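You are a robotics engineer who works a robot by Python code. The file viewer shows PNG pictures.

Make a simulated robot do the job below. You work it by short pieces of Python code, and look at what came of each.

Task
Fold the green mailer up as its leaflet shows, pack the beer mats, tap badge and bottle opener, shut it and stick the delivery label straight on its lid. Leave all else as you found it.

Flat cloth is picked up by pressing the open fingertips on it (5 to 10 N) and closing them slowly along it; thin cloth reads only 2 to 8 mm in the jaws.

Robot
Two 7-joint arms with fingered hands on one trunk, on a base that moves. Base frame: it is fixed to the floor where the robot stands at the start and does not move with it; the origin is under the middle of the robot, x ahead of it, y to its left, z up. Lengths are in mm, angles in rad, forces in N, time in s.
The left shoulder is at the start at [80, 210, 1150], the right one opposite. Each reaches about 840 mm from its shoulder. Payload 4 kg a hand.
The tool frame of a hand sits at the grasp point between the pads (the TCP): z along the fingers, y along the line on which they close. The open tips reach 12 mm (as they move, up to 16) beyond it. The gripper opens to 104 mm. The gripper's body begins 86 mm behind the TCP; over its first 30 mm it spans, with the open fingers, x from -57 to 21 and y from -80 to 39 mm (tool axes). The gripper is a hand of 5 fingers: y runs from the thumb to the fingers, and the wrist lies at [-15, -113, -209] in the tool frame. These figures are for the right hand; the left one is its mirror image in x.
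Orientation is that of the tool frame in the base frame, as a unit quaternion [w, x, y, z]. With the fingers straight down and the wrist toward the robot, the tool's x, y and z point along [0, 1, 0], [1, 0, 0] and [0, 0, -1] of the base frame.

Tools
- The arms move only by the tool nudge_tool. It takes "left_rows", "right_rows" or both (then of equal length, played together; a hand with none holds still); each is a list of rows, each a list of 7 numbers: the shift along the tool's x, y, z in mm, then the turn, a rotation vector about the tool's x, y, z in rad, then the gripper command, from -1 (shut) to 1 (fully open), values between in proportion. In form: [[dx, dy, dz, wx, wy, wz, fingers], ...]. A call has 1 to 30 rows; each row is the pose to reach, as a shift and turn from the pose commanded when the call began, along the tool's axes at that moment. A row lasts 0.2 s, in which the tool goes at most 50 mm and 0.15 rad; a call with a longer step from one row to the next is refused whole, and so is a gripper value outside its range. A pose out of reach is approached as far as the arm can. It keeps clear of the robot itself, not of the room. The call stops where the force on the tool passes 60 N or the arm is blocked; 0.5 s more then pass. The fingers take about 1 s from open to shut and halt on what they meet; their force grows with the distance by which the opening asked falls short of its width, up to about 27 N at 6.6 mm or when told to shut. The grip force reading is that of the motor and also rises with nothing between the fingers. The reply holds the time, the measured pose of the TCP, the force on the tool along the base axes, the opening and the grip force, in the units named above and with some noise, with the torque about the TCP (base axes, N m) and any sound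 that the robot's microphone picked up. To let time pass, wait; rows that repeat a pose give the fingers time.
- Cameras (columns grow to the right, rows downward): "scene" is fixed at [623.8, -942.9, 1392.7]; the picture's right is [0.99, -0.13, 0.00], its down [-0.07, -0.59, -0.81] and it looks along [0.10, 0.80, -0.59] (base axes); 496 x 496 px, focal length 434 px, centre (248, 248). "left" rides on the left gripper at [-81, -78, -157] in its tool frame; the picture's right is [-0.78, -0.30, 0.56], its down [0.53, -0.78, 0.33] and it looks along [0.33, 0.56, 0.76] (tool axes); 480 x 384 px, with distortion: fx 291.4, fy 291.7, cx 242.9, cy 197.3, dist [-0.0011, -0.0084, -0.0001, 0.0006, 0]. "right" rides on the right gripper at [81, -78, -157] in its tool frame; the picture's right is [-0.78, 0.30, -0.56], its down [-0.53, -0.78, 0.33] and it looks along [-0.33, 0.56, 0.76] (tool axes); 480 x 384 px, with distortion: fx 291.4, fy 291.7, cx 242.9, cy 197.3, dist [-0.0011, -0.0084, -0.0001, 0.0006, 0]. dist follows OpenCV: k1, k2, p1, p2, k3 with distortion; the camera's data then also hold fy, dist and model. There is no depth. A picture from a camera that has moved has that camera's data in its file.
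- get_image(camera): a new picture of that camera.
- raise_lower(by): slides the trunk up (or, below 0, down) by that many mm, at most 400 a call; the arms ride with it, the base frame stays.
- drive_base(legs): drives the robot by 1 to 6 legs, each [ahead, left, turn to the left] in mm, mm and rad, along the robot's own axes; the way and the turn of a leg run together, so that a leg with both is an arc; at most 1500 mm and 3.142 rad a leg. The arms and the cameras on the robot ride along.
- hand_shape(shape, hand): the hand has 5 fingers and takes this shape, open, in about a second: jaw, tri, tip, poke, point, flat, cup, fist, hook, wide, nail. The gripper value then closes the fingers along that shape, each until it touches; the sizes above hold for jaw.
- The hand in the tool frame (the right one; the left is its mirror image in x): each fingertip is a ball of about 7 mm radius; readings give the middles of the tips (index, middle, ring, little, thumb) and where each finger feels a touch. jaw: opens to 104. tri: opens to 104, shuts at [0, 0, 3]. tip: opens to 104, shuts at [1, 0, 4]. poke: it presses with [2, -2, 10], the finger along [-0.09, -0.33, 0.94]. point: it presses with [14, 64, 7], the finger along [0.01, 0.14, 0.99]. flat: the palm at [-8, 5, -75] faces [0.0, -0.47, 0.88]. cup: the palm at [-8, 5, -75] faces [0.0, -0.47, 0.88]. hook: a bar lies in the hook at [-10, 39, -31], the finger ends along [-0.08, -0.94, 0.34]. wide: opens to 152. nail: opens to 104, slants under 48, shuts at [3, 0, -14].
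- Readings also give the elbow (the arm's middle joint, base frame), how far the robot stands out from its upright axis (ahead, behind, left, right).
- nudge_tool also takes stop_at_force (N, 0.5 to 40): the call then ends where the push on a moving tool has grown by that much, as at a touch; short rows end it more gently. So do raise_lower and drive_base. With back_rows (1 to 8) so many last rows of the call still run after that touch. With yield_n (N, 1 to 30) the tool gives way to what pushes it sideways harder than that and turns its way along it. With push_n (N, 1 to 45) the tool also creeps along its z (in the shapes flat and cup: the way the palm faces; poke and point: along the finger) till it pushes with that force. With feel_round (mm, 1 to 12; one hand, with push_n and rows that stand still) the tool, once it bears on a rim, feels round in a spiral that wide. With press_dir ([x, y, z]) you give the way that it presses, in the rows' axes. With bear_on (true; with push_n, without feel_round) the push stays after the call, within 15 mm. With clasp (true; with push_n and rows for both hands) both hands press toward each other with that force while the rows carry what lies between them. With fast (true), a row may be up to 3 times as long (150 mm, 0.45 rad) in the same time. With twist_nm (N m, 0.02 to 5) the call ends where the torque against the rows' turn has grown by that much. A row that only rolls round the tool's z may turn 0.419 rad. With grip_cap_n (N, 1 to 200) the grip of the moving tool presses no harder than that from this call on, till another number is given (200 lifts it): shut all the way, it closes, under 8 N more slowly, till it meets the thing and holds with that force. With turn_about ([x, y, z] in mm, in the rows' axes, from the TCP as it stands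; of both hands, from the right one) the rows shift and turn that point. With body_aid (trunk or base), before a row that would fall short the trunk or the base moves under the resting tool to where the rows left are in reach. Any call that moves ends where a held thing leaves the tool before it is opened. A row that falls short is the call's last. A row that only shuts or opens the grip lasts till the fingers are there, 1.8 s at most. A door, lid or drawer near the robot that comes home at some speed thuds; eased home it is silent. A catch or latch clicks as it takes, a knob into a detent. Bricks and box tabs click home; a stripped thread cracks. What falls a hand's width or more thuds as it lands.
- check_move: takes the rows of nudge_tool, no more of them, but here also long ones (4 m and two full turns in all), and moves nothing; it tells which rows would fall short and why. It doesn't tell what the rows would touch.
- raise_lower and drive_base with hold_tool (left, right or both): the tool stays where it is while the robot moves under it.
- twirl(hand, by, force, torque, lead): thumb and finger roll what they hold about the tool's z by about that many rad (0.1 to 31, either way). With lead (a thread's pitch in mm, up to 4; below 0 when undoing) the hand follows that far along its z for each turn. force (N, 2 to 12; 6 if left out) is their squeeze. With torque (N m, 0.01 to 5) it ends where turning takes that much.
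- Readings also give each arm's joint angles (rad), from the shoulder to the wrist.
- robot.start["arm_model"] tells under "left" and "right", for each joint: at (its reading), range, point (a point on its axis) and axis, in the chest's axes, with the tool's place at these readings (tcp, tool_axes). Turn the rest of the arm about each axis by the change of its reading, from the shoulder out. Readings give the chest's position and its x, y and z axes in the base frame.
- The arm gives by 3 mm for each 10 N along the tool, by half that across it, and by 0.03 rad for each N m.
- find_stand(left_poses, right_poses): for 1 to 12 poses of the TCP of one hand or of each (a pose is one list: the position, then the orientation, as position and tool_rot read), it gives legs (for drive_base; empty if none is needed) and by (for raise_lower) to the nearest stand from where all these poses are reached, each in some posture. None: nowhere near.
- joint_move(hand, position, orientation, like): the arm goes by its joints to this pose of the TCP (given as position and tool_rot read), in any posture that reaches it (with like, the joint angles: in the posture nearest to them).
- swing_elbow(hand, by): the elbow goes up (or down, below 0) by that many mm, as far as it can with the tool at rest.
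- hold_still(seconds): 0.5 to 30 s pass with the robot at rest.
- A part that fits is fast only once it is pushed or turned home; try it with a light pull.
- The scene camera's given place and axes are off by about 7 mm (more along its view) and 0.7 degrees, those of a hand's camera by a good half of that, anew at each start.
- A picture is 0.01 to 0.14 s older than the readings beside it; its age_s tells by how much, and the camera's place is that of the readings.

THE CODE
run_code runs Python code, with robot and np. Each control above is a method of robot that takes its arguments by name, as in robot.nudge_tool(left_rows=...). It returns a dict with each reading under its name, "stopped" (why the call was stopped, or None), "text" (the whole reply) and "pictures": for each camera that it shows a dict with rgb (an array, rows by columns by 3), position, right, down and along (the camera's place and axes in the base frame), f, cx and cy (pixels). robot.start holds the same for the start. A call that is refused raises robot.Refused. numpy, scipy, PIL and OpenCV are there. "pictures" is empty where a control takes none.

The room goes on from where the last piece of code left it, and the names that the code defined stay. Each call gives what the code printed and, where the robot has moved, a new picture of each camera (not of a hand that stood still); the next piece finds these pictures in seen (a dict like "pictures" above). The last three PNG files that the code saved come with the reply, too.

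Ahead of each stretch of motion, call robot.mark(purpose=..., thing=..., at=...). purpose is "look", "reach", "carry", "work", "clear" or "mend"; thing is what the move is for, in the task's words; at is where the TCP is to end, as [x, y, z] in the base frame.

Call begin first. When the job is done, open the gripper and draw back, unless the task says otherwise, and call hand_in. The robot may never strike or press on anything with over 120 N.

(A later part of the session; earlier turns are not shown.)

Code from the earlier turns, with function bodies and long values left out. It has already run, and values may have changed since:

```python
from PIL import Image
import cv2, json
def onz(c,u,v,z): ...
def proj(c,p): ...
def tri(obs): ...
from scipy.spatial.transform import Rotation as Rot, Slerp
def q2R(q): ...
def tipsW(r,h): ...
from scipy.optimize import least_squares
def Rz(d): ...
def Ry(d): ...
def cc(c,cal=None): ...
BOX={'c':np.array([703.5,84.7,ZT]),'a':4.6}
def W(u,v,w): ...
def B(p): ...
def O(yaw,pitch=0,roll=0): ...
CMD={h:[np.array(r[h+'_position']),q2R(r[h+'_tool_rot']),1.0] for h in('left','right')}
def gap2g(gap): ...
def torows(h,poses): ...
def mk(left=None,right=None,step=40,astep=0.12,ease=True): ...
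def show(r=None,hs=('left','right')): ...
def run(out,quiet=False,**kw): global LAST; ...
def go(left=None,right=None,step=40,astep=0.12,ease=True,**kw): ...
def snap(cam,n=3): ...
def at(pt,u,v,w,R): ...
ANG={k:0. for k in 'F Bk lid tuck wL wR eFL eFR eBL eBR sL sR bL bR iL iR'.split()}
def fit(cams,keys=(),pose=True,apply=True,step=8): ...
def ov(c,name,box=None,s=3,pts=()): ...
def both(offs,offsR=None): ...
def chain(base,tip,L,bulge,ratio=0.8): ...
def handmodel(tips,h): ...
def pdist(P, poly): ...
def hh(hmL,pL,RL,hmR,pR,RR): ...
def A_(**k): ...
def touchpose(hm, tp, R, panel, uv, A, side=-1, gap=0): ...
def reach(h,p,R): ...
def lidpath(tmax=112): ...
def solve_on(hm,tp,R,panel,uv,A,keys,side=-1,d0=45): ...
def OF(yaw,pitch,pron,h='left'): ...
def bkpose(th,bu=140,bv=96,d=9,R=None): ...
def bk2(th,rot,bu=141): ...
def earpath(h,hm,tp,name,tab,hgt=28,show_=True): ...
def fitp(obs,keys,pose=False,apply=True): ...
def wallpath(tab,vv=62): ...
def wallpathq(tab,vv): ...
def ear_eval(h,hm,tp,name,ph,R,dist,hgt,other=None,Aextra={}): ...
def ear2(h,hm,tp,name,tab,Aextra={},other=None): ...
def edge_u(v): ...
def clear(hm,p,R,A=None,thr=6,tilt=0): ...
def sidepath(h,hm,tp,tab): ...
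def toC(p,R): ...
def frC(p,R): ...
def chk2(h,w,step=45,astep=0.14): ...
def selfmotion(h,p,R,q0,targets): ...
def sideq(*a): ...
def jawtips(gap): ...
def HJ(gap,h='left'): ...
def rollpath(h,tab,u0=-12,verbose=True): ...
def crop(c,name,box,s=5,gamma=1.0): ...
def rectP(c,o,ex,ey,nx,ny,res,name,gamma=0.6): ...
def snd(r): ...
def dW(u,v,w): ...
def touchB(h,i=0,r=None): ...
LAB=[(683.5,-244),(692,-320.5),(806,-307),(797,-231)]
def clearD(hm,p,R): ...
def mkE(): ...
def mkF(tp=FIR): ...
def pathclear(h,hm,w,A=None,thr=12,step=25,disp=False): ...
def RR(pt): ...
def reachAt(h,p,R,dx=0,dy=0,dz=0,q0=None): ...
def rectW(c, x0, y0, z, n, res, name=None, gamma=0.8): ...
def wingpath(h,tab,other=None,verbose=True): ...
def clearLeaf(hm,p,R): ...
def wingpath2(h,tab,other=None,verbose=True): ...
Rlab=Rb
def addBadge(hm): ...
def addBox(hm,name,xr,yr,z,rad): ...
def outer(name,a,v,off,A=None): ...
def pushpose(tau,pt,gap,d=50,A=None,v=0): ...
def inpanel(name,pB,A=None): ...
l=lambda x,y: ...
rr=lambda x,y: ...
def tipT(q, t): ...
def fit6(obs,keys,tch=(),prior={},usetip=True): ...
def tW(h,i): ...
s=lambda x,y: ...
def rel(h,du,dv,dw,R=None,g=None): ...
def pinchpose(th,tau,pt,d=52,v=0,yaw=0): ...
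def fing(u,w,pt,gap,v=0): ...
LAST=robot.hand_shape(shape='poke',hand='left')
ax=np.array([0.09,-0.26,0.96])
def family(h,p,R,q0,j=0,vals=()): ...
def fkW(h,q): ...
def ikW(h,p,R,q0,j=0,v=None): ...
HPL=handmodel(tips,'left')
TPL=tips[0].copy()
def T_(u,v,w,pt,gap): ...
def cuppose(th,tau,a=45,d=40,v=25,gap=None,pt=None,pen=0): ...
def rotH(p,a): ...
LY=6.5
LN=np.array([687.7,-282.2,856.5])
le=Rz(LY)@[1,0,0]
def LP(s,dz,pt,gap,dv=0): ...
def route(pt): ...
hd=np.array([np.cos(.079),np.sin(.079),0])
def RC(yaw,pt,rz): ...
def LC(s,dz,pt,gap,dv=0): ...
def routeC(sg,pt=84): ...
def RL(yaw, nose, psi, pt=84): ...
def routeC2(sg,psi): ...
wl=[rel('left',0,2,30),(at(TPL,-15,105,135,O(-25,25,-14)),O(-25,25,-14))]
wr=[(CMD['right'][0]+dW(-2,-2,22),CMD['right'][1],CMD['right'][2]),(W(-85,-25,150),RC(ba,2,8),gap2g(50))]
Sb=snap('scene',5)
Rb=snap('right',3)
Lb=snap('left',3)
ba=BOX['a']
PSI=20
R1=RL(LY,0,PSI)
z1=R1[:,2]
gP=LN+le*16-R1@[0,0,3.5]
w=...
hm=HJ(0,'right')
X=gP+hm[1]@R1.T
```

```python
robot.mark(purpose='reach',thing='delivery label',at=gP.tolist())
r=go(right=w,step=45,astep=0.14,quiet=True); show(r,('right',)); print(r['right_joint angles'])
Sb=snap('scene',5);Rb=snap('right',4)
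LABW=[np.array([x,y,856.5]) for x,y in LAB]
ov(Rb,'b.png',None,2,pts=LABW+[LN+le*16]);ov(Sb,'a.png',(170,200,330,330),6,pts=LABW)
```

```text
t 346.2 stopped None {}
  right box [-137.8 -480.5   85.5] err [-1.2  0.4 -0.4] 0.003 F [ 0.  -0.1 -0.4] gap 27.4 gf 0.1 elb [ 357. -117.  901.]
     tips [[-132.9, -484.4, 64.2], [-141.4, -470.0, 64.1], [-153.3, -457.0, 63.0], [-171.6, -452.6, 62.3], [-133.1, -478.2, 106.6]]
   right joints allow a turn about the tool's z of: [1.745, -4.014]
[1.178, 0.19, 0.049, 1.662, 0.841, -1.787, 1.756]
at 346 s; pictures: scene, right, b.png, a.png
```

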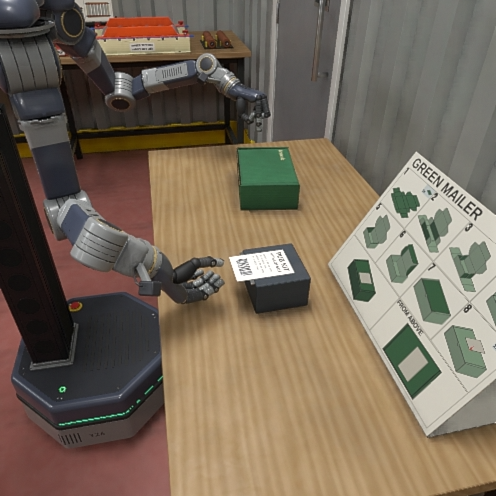

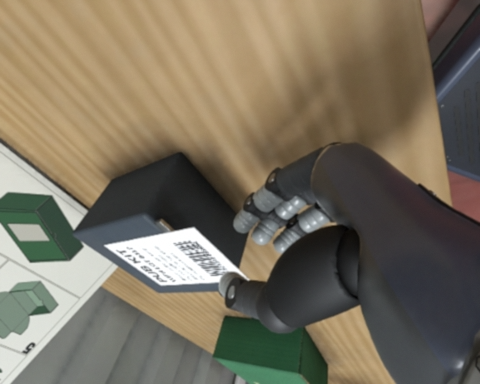

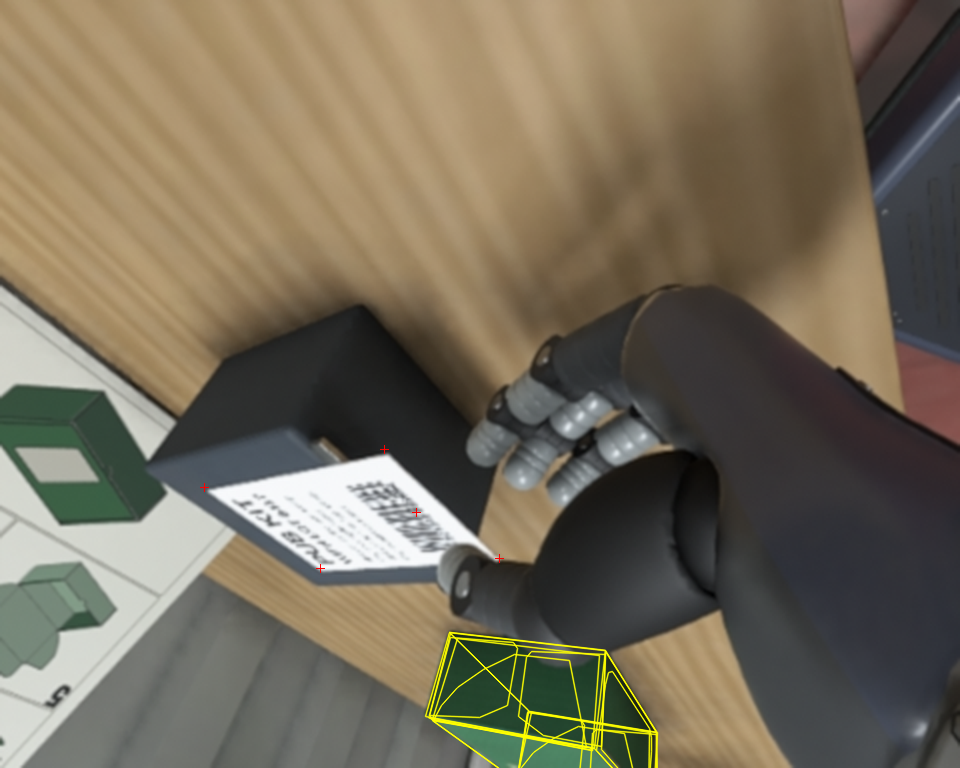

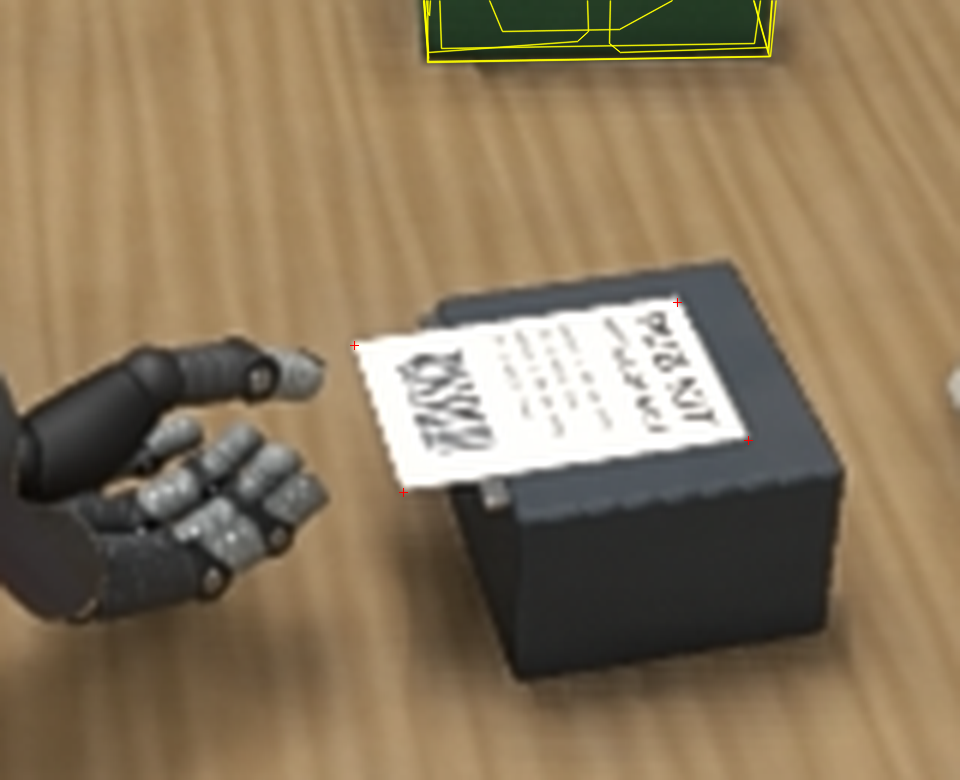

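```python
sc=lambda x,y:(cc(Sb),170+x/6-.5,200+y/6-.5); rb=lambda x,y:(cc(Rb),x/2-.5,y/2-.5); rl=lambda x,y:(cc(Rlab),x/2-.5,y/2-.5)
C4=[]
for ob in[[rb(499,557),sc(354,343)],[rb(388,454),rl(49,569),sc(404,492)],[rb(209,489),rl(239,259),sc(749,440)],[rb(318,568),rl(4,126),sc(680,297)]]:
    p,e=tri(ob); C4.append(p); print(np.round(p,1),e)
C4=np.array(C4); d=(C4[2]+C4[3]-C4[0]-C4[1]); print('yaw',np.degrees(np.arctan2(d[1],d[0])),np.linalg.norm(d)/2)
LN=(C4[0]+C4[1])/2; LN[2]=0.5*(C4[:,2].mean()+C4[1,2]); gP=LN+le*16-R1@[0,0,3.5]; print(LN)
if abs(LN[2]-857)<4:
    o=mk(right=[(gP-z1*20+[0,0,1],R1,gap2g(26)),(gP,R1,gap2g(22))],step=14)
    o['right']+=[(gP,R1,-1.0)]*2
    r=run(o,grip_cap_n=8,quiet=True); show(r,('right',))
    Sb=snap('scene',4);Rb=snap('right',3)
    ov(Rb,'b.png',None,2,pts=C4);ov(Sb,'a.png',(170,200,330,330),6,pts=C4)
```

```text
[ 683.6 -243.2  856.2] [0.5, 0.5]
[ 692.6 -317.7  855.3] [1.0, 0.1, 1.1]
[ 806.9 -304.3  854.8] [0.6, 0.1, 0.6]
[ 798.2 -229.2  856.3] [1.6, 1.3, 0.6]
yaw 6.8321027532304655 115.26756801886782
[ 688.08554926 -280.46117469  855.49114159]
t 349.1 stopped None {'right_touch': [[6.5, 0.3, 4.7], [-10.7, -0.4, 2.3], [-26.9, 0.2, 1.4], None, [0.3, -1.1, 3.0]]}
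  right box [ -95.  -453.    72.8] err [ 0.3  1.9 -1.1] 0.003 F [-0.1  1.   0.2] gap 0.0 gf 8.0 elb [ 354. -117.  898.]
     tips [[-89.0, -456.8, 67.7], [-98.2, -442.3, 66.8], [-108.3, -429.4, 67.9], [-127.1, -422.5, 71.4], [-91.5, -451.2, 78.3]]
   left_mean force: [0.28, -0.26, 0.13] | right_mean force: [-0.51, -0.03, 0.5] | right_touch: [[6.5, 0.3, 4.7], [-10.7, -0.4, 2.3], [-26.9, 0.2, 1.4], -, [0.3, -1.1, 3.0]] | right joints allow a turn about the tool's z of: [1.745, -4.014]
at 349 s; pictures: scene, right, b.png, a.png
```

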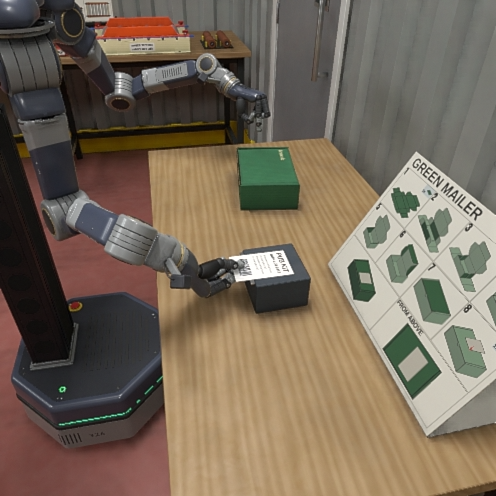

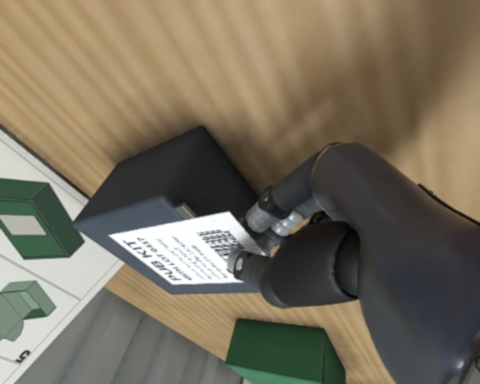

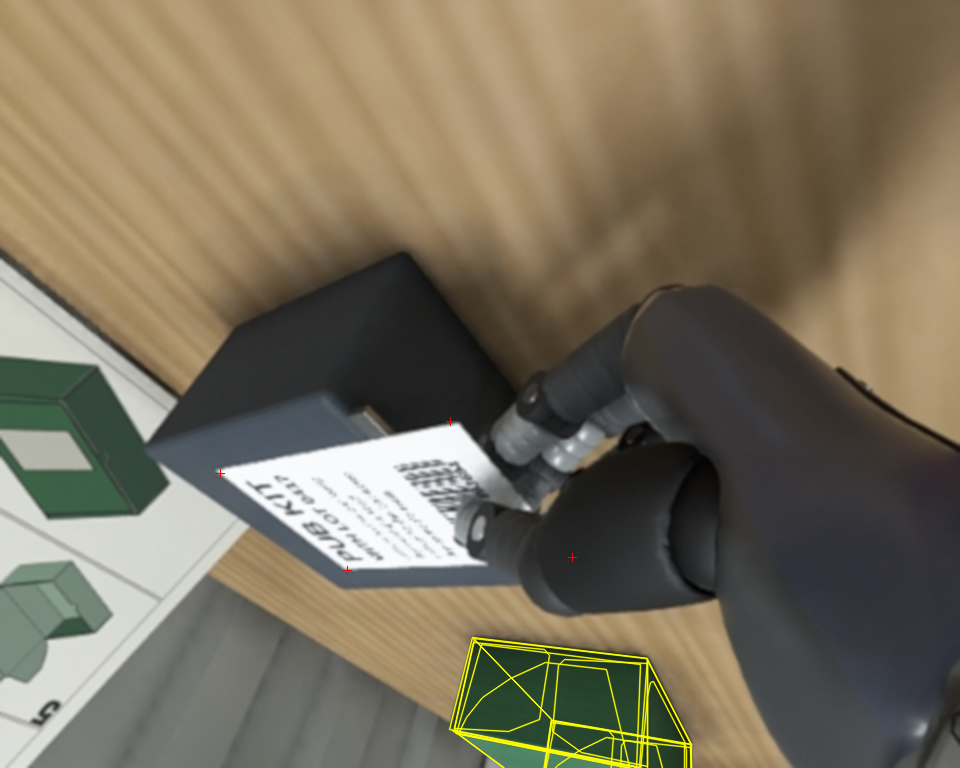

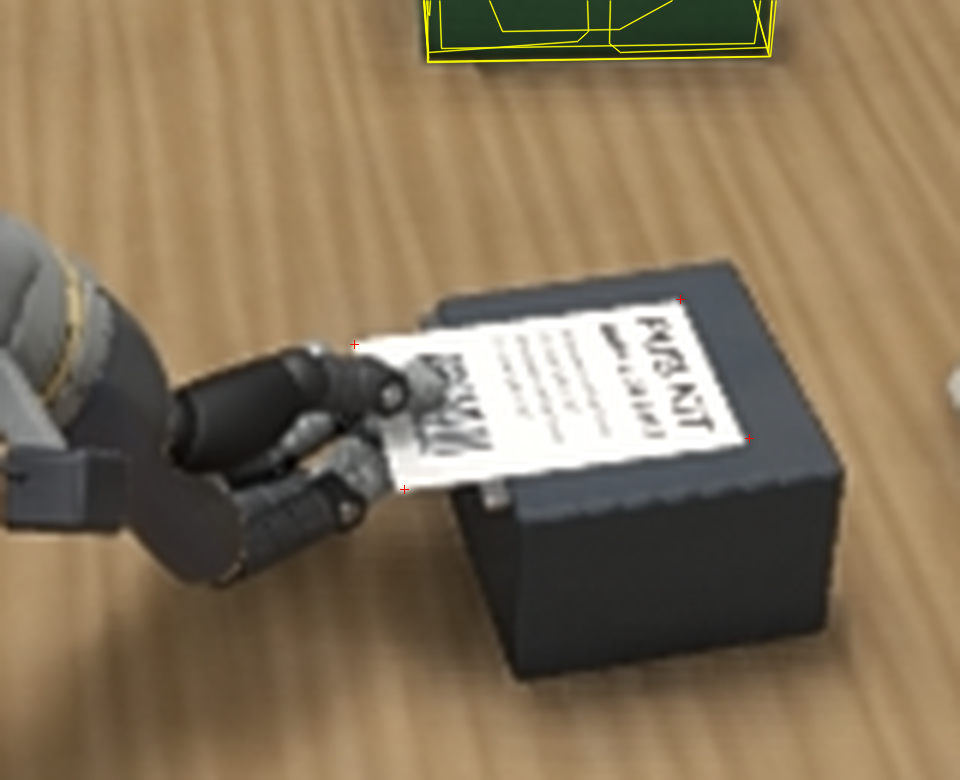

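```python
robot.mark(purpose='carry',thing='delivery label',at=W(-36,-19,110).tolist())
r=go(right=[(gP-le*8+[0,0,14],R1,-1.0),(gP-le*10+[0,14,55],R1,-1.0)],step=8,stop_at_force=7,quiet=True); show(r,('right',))
Sb=snap('scene',5);Rb=snap('right',4)
crop(Rb,'b.png',(60,150,330,340),4);crop(Sb,'a.png',(170,190,330,320),6)
```

```text
t 351.9 stopped None {'right_touch': [[6.3, 0.5, 2.9], [-9.7, -0.3, 1.7], [-24.9, -1.0, 3.3], None, [-0.2, -0.3, 3.3]]}
  right box [-107.4 -443.1  128.2] err [-1.4 -0.3 -0.7] 0.003 F [-0.1  0.5  0.4] gap 0.0 gf 7.9 elb [ 358. -123.  901.]
     tips [[-102.0, -446.2, 121.5], [-110.7, -432.4, 122.2], [-121.3, -420.1, 124.7], [-139.7, -412.7, 126.9], [-104.1, -442.0, 132.3]]
   right_touch: [[6.3, 0.5, 2.9], [-9.7, -0.3, 1.7], [-24.9, -1.0, 3.3], -, [-0.2, -0.3, 3.3]] | right joints allow a turn about the tool's z of: [1.222, -4.363]
at 352 s; pictures: scene, right, b.png, a.png
```

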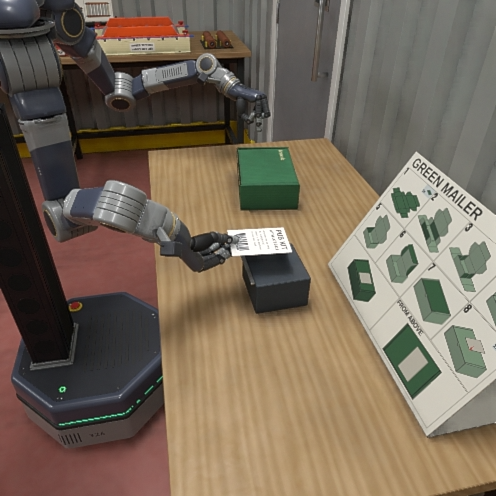

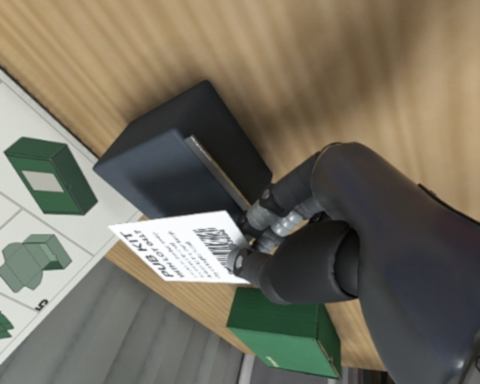

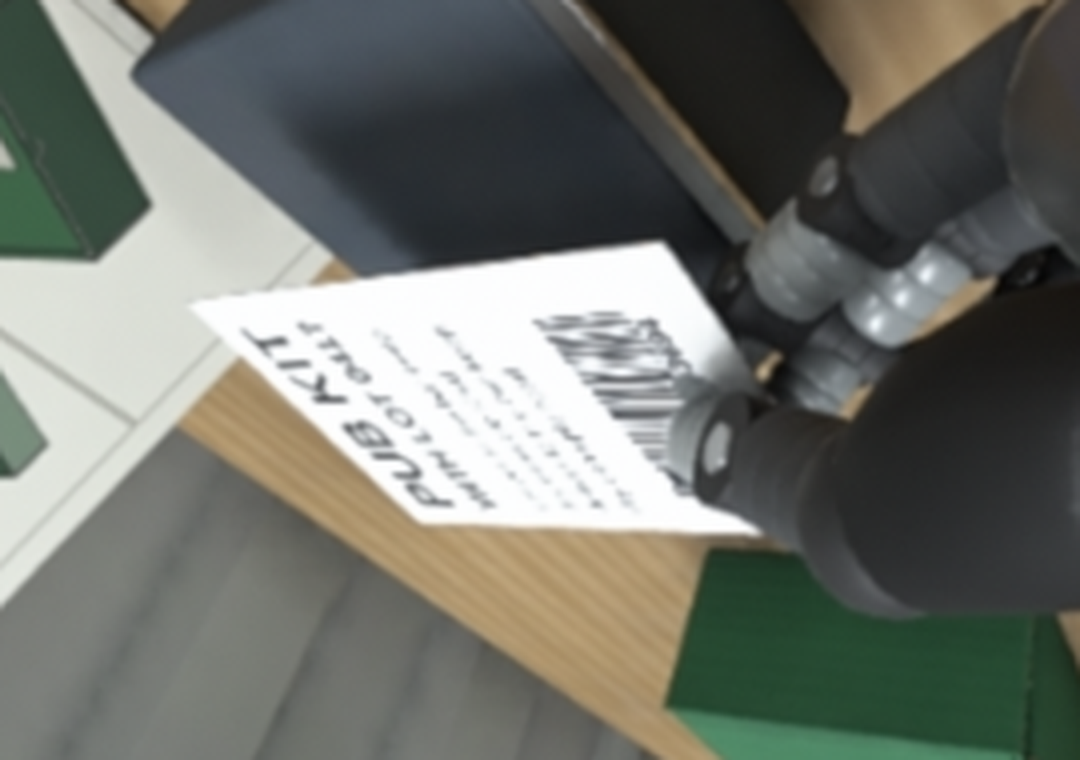

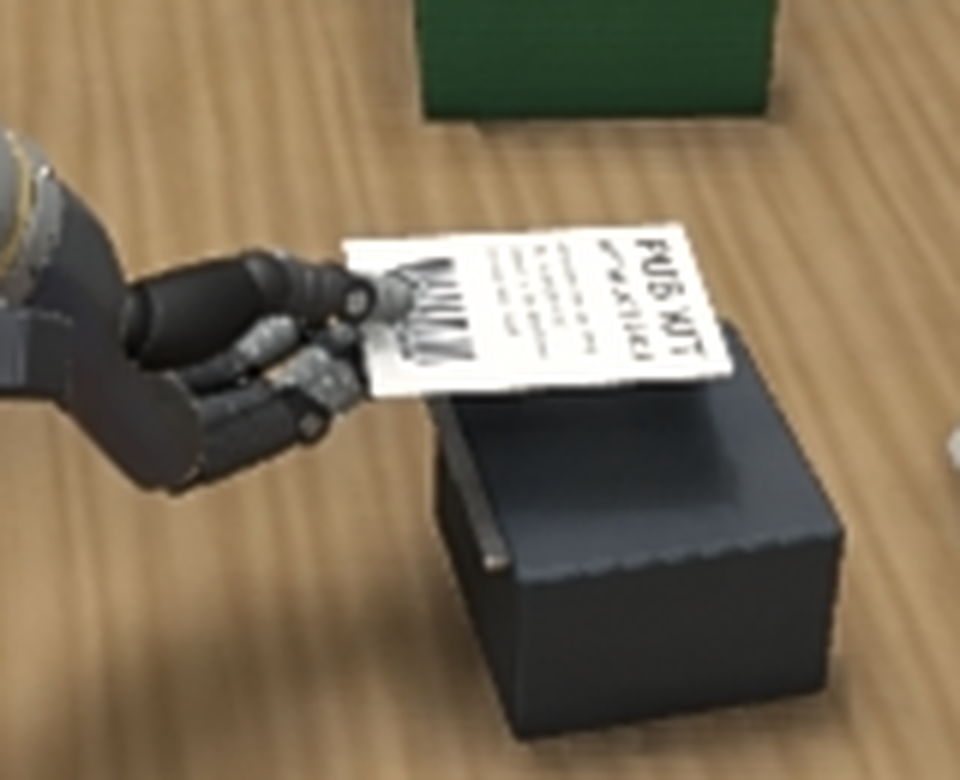

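```python
LC4={'nl':(-57.5,37.7,0),'nr':(-57.5,-37.7,0),'fr':(57.5,-37.7,0),'fl':(57.5,37.7,0)}
def fitL(obs,p0,R0):
    def f(x):
        R=Rot.from_rotvec(x[3:]).as_matrix()@R0; return np.concatenate([(proj(c,p0+x[:3]+R@np.array(LC4[k]))-[u,v])*wt for (c,u,v),k,wt in obs])
    s=least_squares(f,np.zeros(6)); R=Rot.from_rotvec(s.x[3:]).as_matrix()@R0
    print('res',np.round(s.fun,1)); return p0+s.x[:3],R
def ypr(R): return np.round(Rot.from_matrix(R).as_euler('ZYX',degrees=True),1)
sc=lambda x,y:(cc(Sb),170+x/6-.5,190+y/6-.5); rb=lambda x,y:(cc(Rb),60+x/4-.5,150+y/4-.5)
pl,Rl=fitL([(rb(665,240),'nr',1),(rb(188,302),'fr',1),(rb(422,524),'fl',1),(sc(343,240),'nl',1),(sc(371,397),'nr',1),(sc(735,373),'fr',1),(sc(681,223),'fl',1)],LN+le*47+[0,14,55],Rz(LY))
ph=np.array(LAST['right_position']);Rh=q2R(LAST['right_tool_rot'])
LT=(Rh.T@(pl-ph),Rh.T@Rl); print(np.round(pl,1),ypr(Rl),'pinch in label',np.round(Rl.T@(ph+Rh@[0,0,3]-pl),1),np.round((tipsW(LAST,'right')-pl)@Rl,1))
print('dispenser corners now',[np.round(onz(cc(Sb),170+x/6-.5,190+y/6-.5,853)) for x,y in[(517,583),(845,530)]])
```

```text
res [-0.1 -0.1  0.4  0.3 -0.7 -0.2 -0.3  0.2  0.3 -0.3 -0.3 -0.1 -0.3  0.1]
[ 740.1 -264.1  908.2] [2.8 2.3 5. ] pinch in label [-48.    0.1  -0.2] [[-45.4  -5.3  -6. ]
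 [-52.5   9.4  -6.9]
 [-61.7  23.   -6. ]
 [-79.1  32.6  -5.3]
 [-47.4   0.    4.3]]
dispenser corners now [array([ 726., -335.,  853.]), array([ 835., -321.,  853.])]
at 352 s; pictures: none, as the robot has not moved
```

```python
def handFor(nose,hfar,u=56.5,v=-19,yaw=0,LT_=None):
    t,Rr=LT_ or LT; Rl=Rz(BOX['a']+yaw)@Ry(nose); pl=W(u,v,77+hfar)-Rl@[57.5,0,0]; Rh=Rl@Rr.T; return pl-Rh@t,Rh,-1.0
for nose in(16,18,20,22): print(nose,clear(HJ(0,'right'),*handFor(nose,0)[:2],thr=20))
Ph=handFor(19,22); Rm=Slerp([0,1],Rot.from_matrix(np.array([CMD['right'][1],Ph[1]])))([0.4,0.85]).as_matrix()
w=[(np.array([725,-110,938.]),Rm[0],-1.0),(Ph[0]+dW(-12,-70,14),Rm[1],-1.0),Ph]
n,t=chk2('right',w); print(n,t,pathclear('right',HJ(0,'right'),w,thr=40,disp=True),hh(HPL,*CMD['left'][:2],HJ(0,'right'),*Ph[:2]))
if 'every row' in t:
    r=go(right=w,step=38,quiet=True); show(r,('right',)); print(r['right_joint angles'])
    Sb=snap('scene',5);Rb=snap('right',4);Lb=snap('left',4)
    def labW():
        ph=np.array(LAST['right_position']);Rh=q2R(LAST['right_tool_rot']); return [ph+Rh@(LT[0]+LT[1]@np.array(c)) for c in LC4.values()]
    ov(Rb,'b.png',(60,110,380,370),3,pts=labW());ov(Sb,'a.png',(200,110,320,230),8,pts=labW());ov(Lb,'c.png',(200,20,480,300),3.5,pts=labW())
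```

```text
16 {'F': ('middleM', 1.9, '-'), 'lid': ('middleM', 2.5, '-'), 'tuck': ('middleM', 3.0, '-')}
18 {'F': ('middleM', 6.7, '-'), 'lid': ('middleM', 6.8, '-'), 'tuck': ('middleM', 7.6, '-')}
20 {'F': ('middleM', 11.5, '-'), 'lid': ('middleM', 11.1, '-'), 'tuck': ('middleM', 12.2, '-')}
22 {'F': ('middleM', 16.3, '-'), 'lid': ('middleM', 15.4, '-'), 'tuck': ('middleM', 16.8, '-')}
11 every row is in reach (19, {'disp': ('indexM', 25, 0), 'F': ('middleM', 30.9, 18), 'lid': ('middleM', 31.0, 18), 'tuck': ('middleM', 31.9, 18)}) ('thumbM', 'little', 93)
t 355.5 stopped None {'right_touch': [[6.3, 0.8, 3.6], [-10.3, -1.1, 1.9], [-26.2, -2.0, 2.6], None, [0.7, -1.0, 2.7]]}
  right box [-46.5 -21.6 134.2] err [-0.8 -1.5 -0.2] 0.003 F [-0.3 -0.9  0.5] gap 0.0 gf 8.0 elb [386.  64. 944.]
     tips [[-42.4, -26.8, 127.7], [-50.8, -12.5, 129.2], [-58.3, 3.8, 133.7], [-75.1, 12.1, 138.3], [-42.0, -19.7, 138.2]]
   right_touch: [[6.3, 0.8, 3.6], [-10.3, -1.1, 1.9], [-26.2, -2.0, 2.6], -, [0.7, -1.0, 2.7]] | right joints allow a turn about the tool's z of: [2.269, -3.316]
[-1.093, 0.602, 0.824, 1.7, -0.375, -1.573, 3.018]
at 355 s; pictures: scene, right, b.png, a.png, c.png
```

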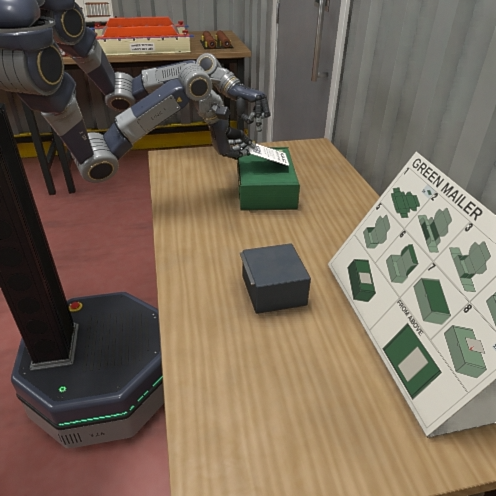

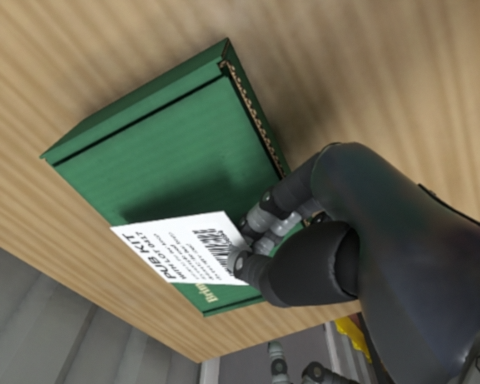

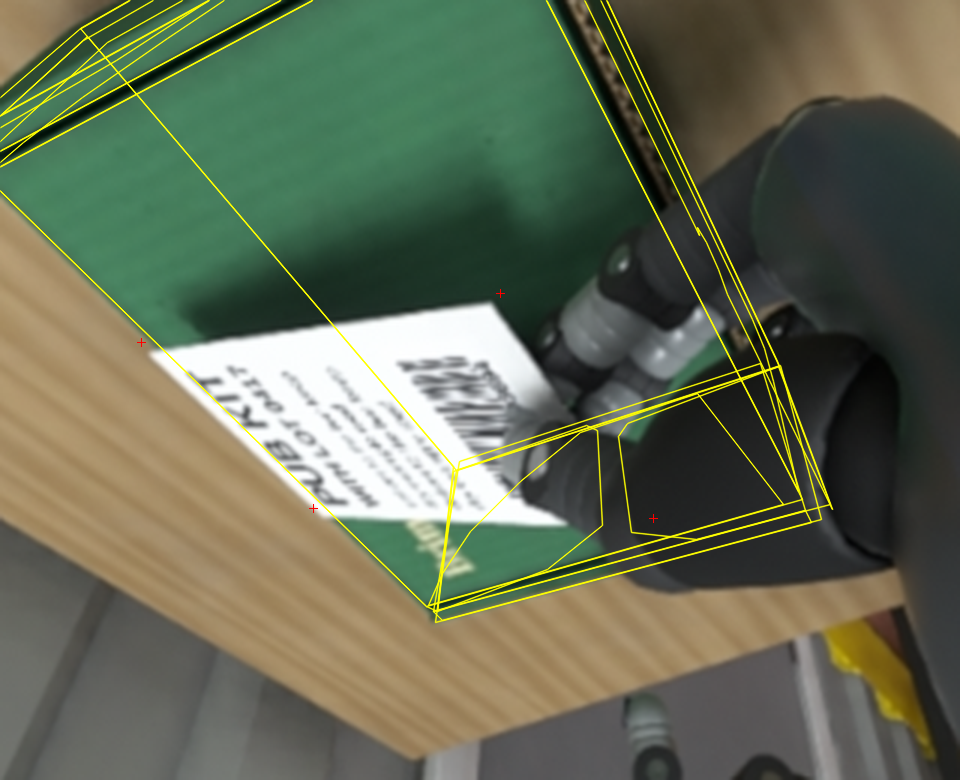

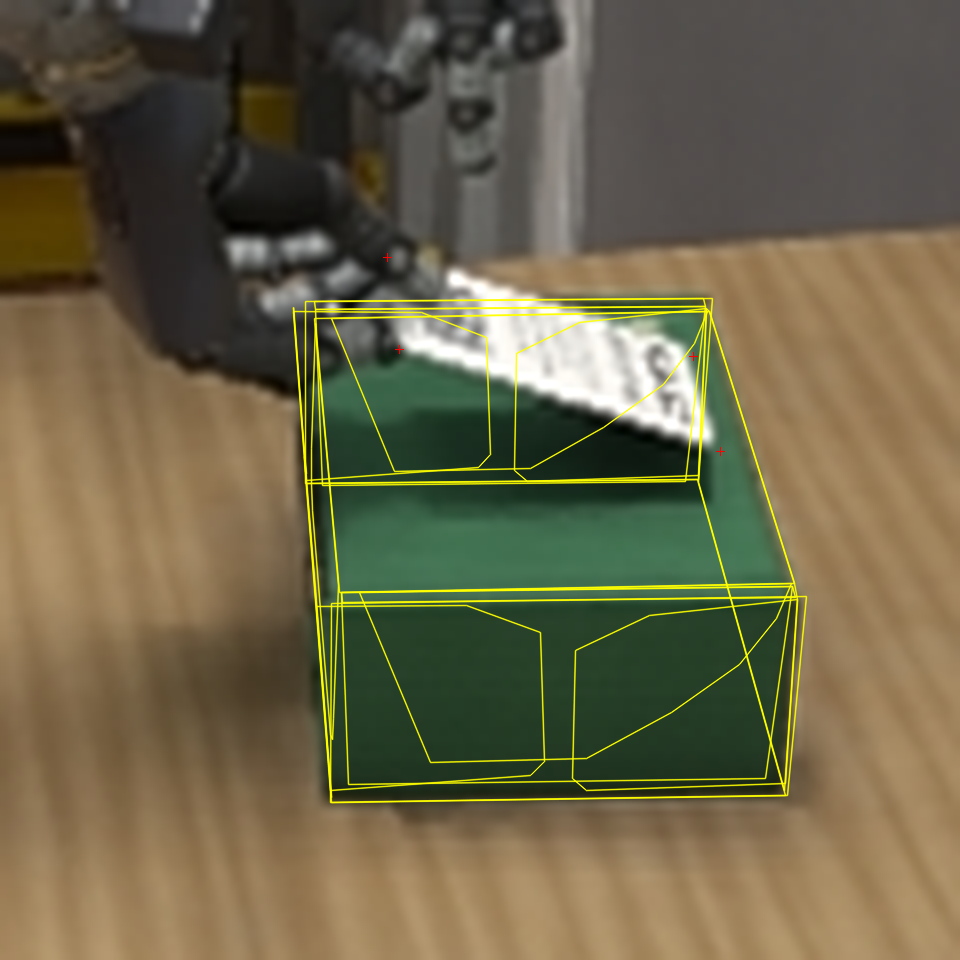

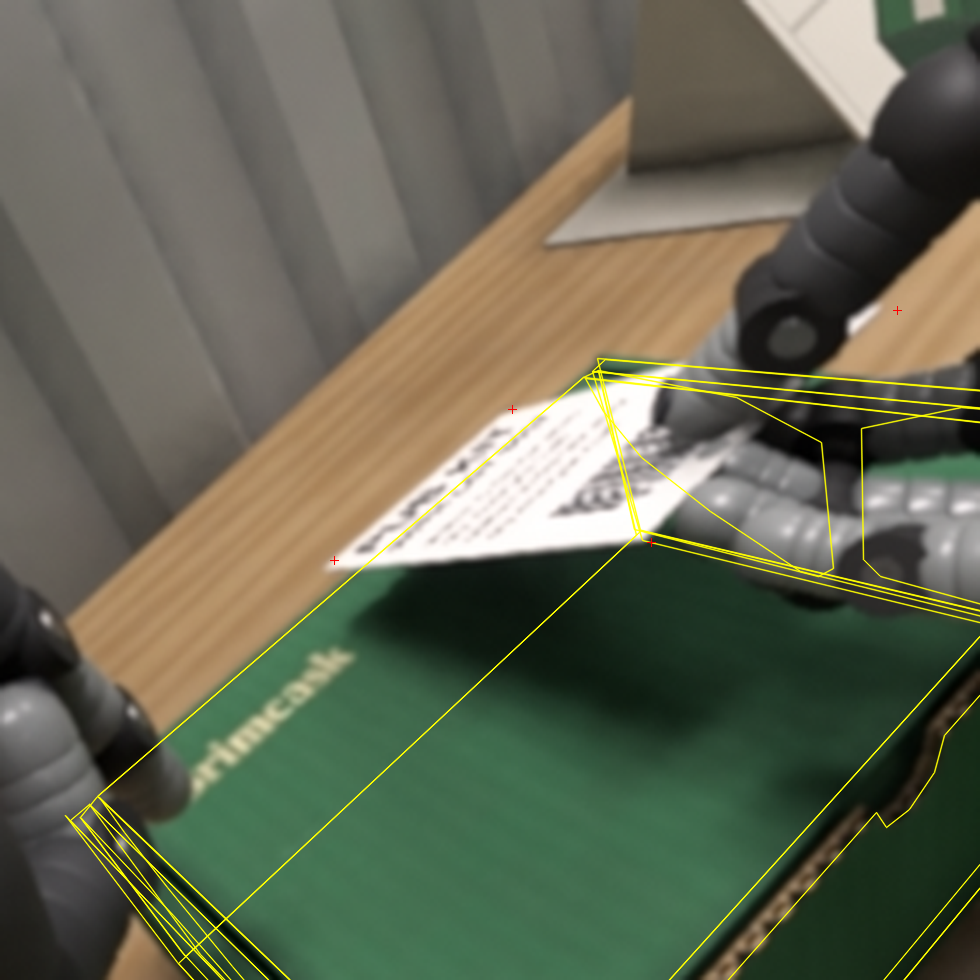

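```python
sc=lambda x,y:(cc(Sb),200+x/8-.5,110+y/8-.5); rb=lambda x,y:(cc(Rb),60+x/3-.5,110+y/3-.5); lb=lambda x,y:(cc(Lb),200+x/3.5-.5,20+y/3.5-.5)
ph=np.array(LAST['right_position']);Rh=q2R(LAST['right_tool_rot'])
pl,Rl=fitL([(rb(493,303),'nr',1),(rb(148,352),'fr',1),(rb(325,518),'fl',1),(lb(326,571),'fl',1),(lb(643,539),'nl',.7),(lb(503,411),'fr',.5),(sc(714,445),'fr',1),(sc(398,345),'nr',.5)],ph+Rh@LT[0],Rh@LT[1])
print(np.round(B(pl),1),ypr(Rz(BOX['a']).T@Rl),'pinch',np.round(Rl.T@(ph+Rh@[0,0,3]-pl),1),{k:np.round(B(pl+Rl@np.array(c)),1).tolist() for k,c in LC4.items()})
LT=(Rh.T@(pl-ph),Rh.T@Rl)
def rectB(c,w,name,res=0.3,ur=(-95,95),vr=(-135,135),grid=True,gamma=0.7):
    c=cc(c); U=np.arange(ur[1],ur[0],-res); V=np.arange(vr[1],vr[0],-res); VV,UU=np.meshgrid(V,U)
    P=BOX['c']+np.stack([UU,VV,np.full(UU.shape,w)],-1).reshape(-1,3)@Rz(BOX['a']).T
    uv=proj(c,P).reshape(*UU.shape,2).astype(np.float32); im=cv2.remap(np.clip(c['rgb'],0,255).astype(np.float32),uv[...,0],uv[...,1],cv2.INTER_CUBIC)
    im=((np.clip(im,0,255)/255)**gamma*255).astype(np.uint8).copy(); raw=im.copy()
    if grid:
        for u in(-75,0,75): cv2.line(im,(0,int((ur[1]-u)/res)),(im.shape[1],int((ur[1]-u)/res)),(255,0,0),1)
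        for v in(-120,-57,19,120): cv2.line(im,(int((vr[1]-v)/res),0),(int((vr[1]-v)/res),im.shape[0]),(255,0,0),1)
    if name: Image.fromarray(im).save(name)
    return raw,U,V
rectB(Rb,76,'b.png');rectB(Lb,76,'c.png');rectB(Sb,76,'a.png');
```

```text
res [ 0.3  0.3  0.5  0.4 -0.6 -0.8 -0.3 -0.5  0.7 -0.2 -0.4  0.9  1.   0.2
  0.4  0. ]
[  1.9 -18.  118.1] [ 1.5 19.8  0.5] pinch [-48.3  -1.2  -1.6] {'nl': [-53.1, 18.2, 137.9], 'nr': [-51.3, -57.2, 137.3], 'fr': [56.9, -54.3, 98.3], 'fl': [55.1, 21.1, 98.9]}
at 355 s; pictures: b.png, c.png, a.png
```

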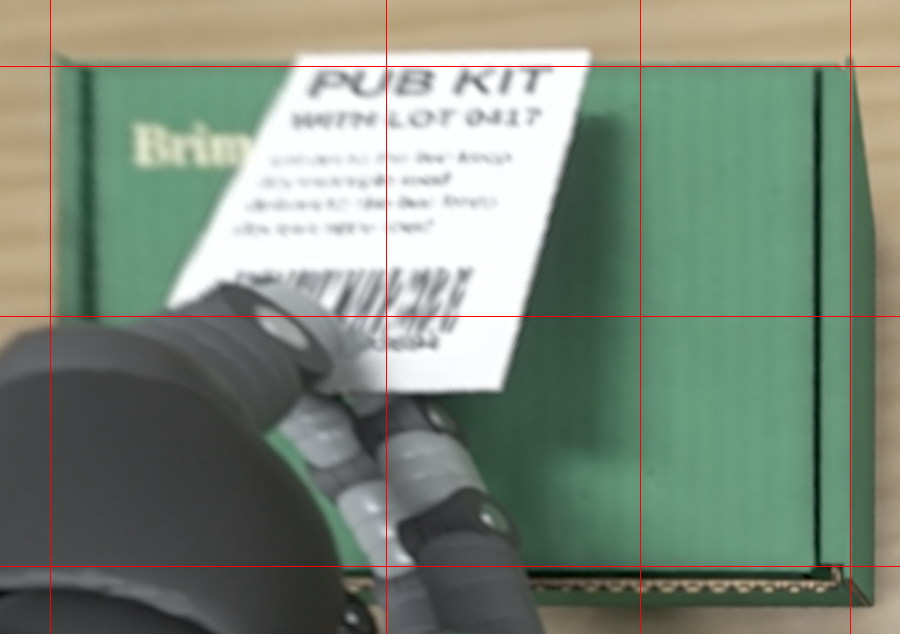

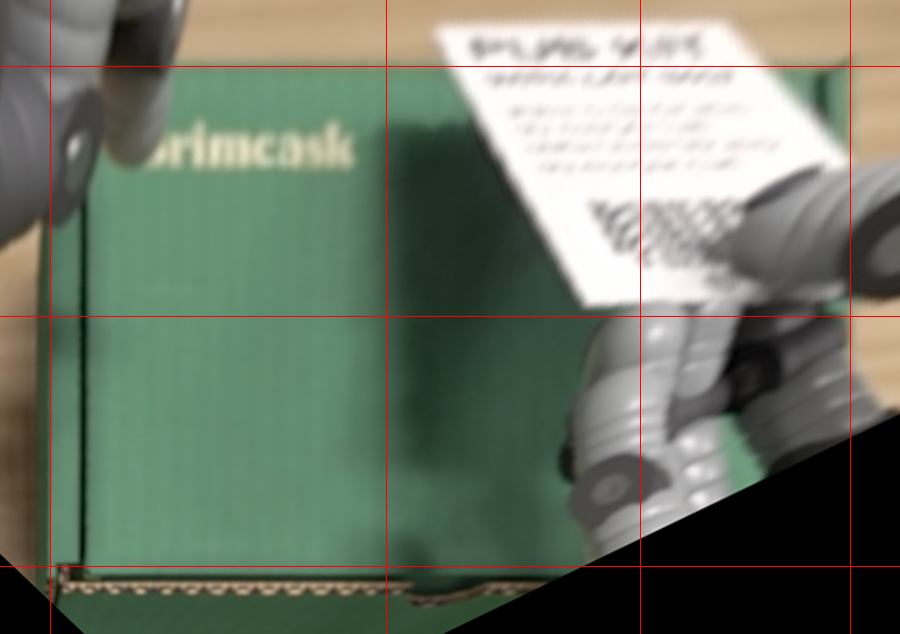

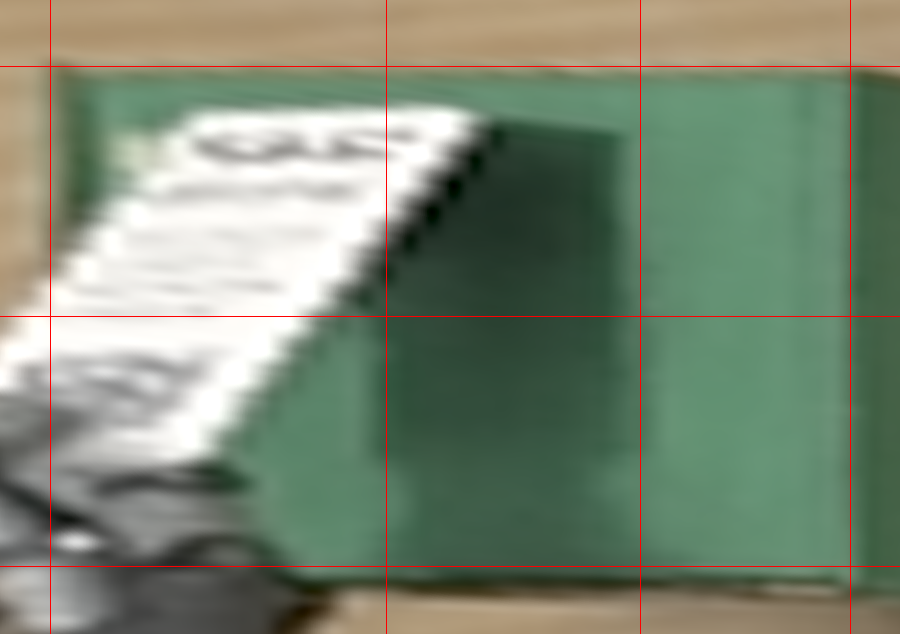

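```python
Pd=handFor(18.5,-0.8,yaw=0.1); print(clear(HJ(0,'right'),*Pd[:2],thr=15),chk2('right',[Pd]))
for yaw,pt,ro in[(-35,22,-5),(-45,22,-10),(-55,22,0),(-55,22,-10),(-65,22,0),(-65,28,0),(-75,22,0)]:
    R=O(yaw,pt,ro); p=at(TPL,47,-19,86,R)
    print(yaw,pt,ro,hh(HPL,p,R,HJ(0,'right'),*Pd[:2]),reachAt('left',p,R),np.round(Rz(BOX['a']).T@R@ax,2),chk2('left',[(p+[0,0,20],R),(p,R)])[1][:40])
```

```text
{'F': ('middleM', 5.5, '-'), 'lid': ('middleM', 5.5, '-'), 'tuck': ('middleM', 6.4, '-')} (1, 'every row is in reach')
-35 22 -5 ('thumbB', 'thumb', 18) (0, 1.11, [0.3, 0.8, -1.0, 1.1, 1.1, -0.7, -0.4]) [ 0.1  -0.06 -0.99] every row is in reach
-45 22 -10 ('thumbB', 'thumb', 36) (0, 0.89, [0.2, 0.9, -0.8, 0.9, 1.4, -0.9, -0.8]) [ 0.03 -0.14 -0.99] every row is in reach
-55 22 0 ('thumbB', 'thumb', 37) (0, 0.9, [0.2, 0.9, -0.8, 0.9, 1.4, -0.9, -1.0]) [ 0.14 -0.05 -0.99] every row is in reach
-55 22 -10 ('thumbM', 'thumb', 47) (0, 0.67, [0.1, 1.0, -0.7, 0.7, 1.5, -1.1, -1.1]) [ 0.   -0.14 -0.99] every row is in reach
-65 22 0 ('thumbM', 'thumb', 48) (0, 0.7, [0.2, 1.0, -0.8, 0.7, 1.6, -1.0, -1.3]) [ 0.13 -0.07 -0.99] every row is in reach
-65 28 0 ('thumbM', 'thumb', 49) (0, 0.69, [0.2, 0.9, -0.7, 0.7, 1.6, -1.1, -1.4]) [ 0.18 -0.16 -0.97] every row is in reach
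-75 22 0 ('thumbM', 'thumb', 56) (0, 0.42, [0.0, 1.1, -0.6, 0.5, 1.5, -1.2, -1.5]) [ 0.12 -0.09 -0.99] every row is in reach
at 355 s; pictures: scene
```

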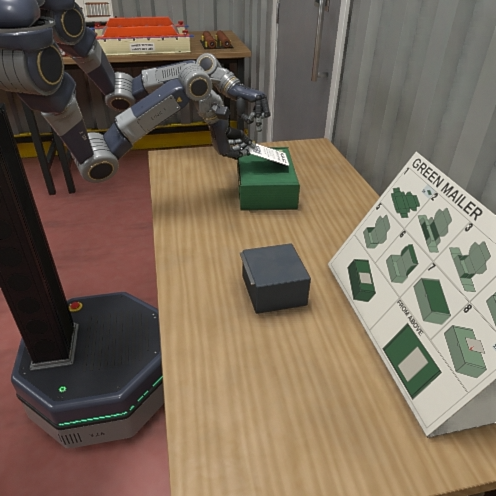

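```python
RP=O(-48,22,-5); Rm=O(-41,23,-8)
wl=[(at(TPL,34,22,128,Rm),Rm),(at(TPL,47,-19,101,RP),RP)]
n,t=chk2('left',wl,step=20); print(t,[hh(HPL,p,R,HJ(0,'right'),*Pd[:2])[2] for p,R,g in mk(left=wl,step=20)['left']])
if 'every row' in t:
    r=go(left=wl,right=[Pd],step=20)
    Sb=snap('scene',5);Rb=snap('right',4);Lb=snap('left',4)
    print([np.round(B(p),1).tolist() for p in labW()])
    ov(Rb,'b.png',(60,110,380,370),3,pts=labW());ov(Lb,'c.png',(160,104,480,384),3,pts=labW());rectB(Rb,76,'a.png')
```

```text
every row is in reach [96, 87, 80, 73, 67, 58, 49, 42, 38]
t 358.5 stopped None {'right_touch': [[5.9, -0.5, 4.1], [-10.2, -0.8, 1.4], [-26.0, -2.0, 3.2], None, [-0.4, -0.9, 3.3]]}
  left box [ 47.3 -16.6 103.4] err [ 1.  -0.8  0.2] 0.001 F [ 0.8  0.2 -0.1] gap 0.0 gf 0.0 elb [ 516.  443. 1013.]
     tips [[46.9, -19.7, 100.4], [43.2, 6.9, 143.7], [51.9, 22.5, 150.3], [58.4, 33.9, 154.5], [32.8, -4.5, 140.6]]
  right box [-47.2 -20.2 108.7] err [-0.2  1.3 -0.7] 0.005 F [-0.2  0.8  0.1] gap 0.0 gf 8.2 elb [365.  67. 944.]
     tips [[-43.1, -25.5, 102.3], [-51.2, -10.9, 103.6], [-58.4, 5.5, 107.8], [-75.1, 14.2, 112.0], [-42.8, -18.3, 112.8]]
   right_touch: [[5.9, -0.5, 4.1], [-10.2, -0.8, 1.4], [-26.0, -2.0, 3.2], -, [-0.4, -0.9, 3.3]] | left joints allow a turn about the tool's z of: [0.873, -2.793] | right joints allow a turn about the tool's z of: [2.269, -3.316]
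[[-53.0, 19.8, 112.1], [-52.8, -55.6, 111.8], [56.3, -55.2, 75.6], [56.2, 20.2, 75.9]]
at 359 s; pictures: scene, right, left, b.png, c.png, a.png
```

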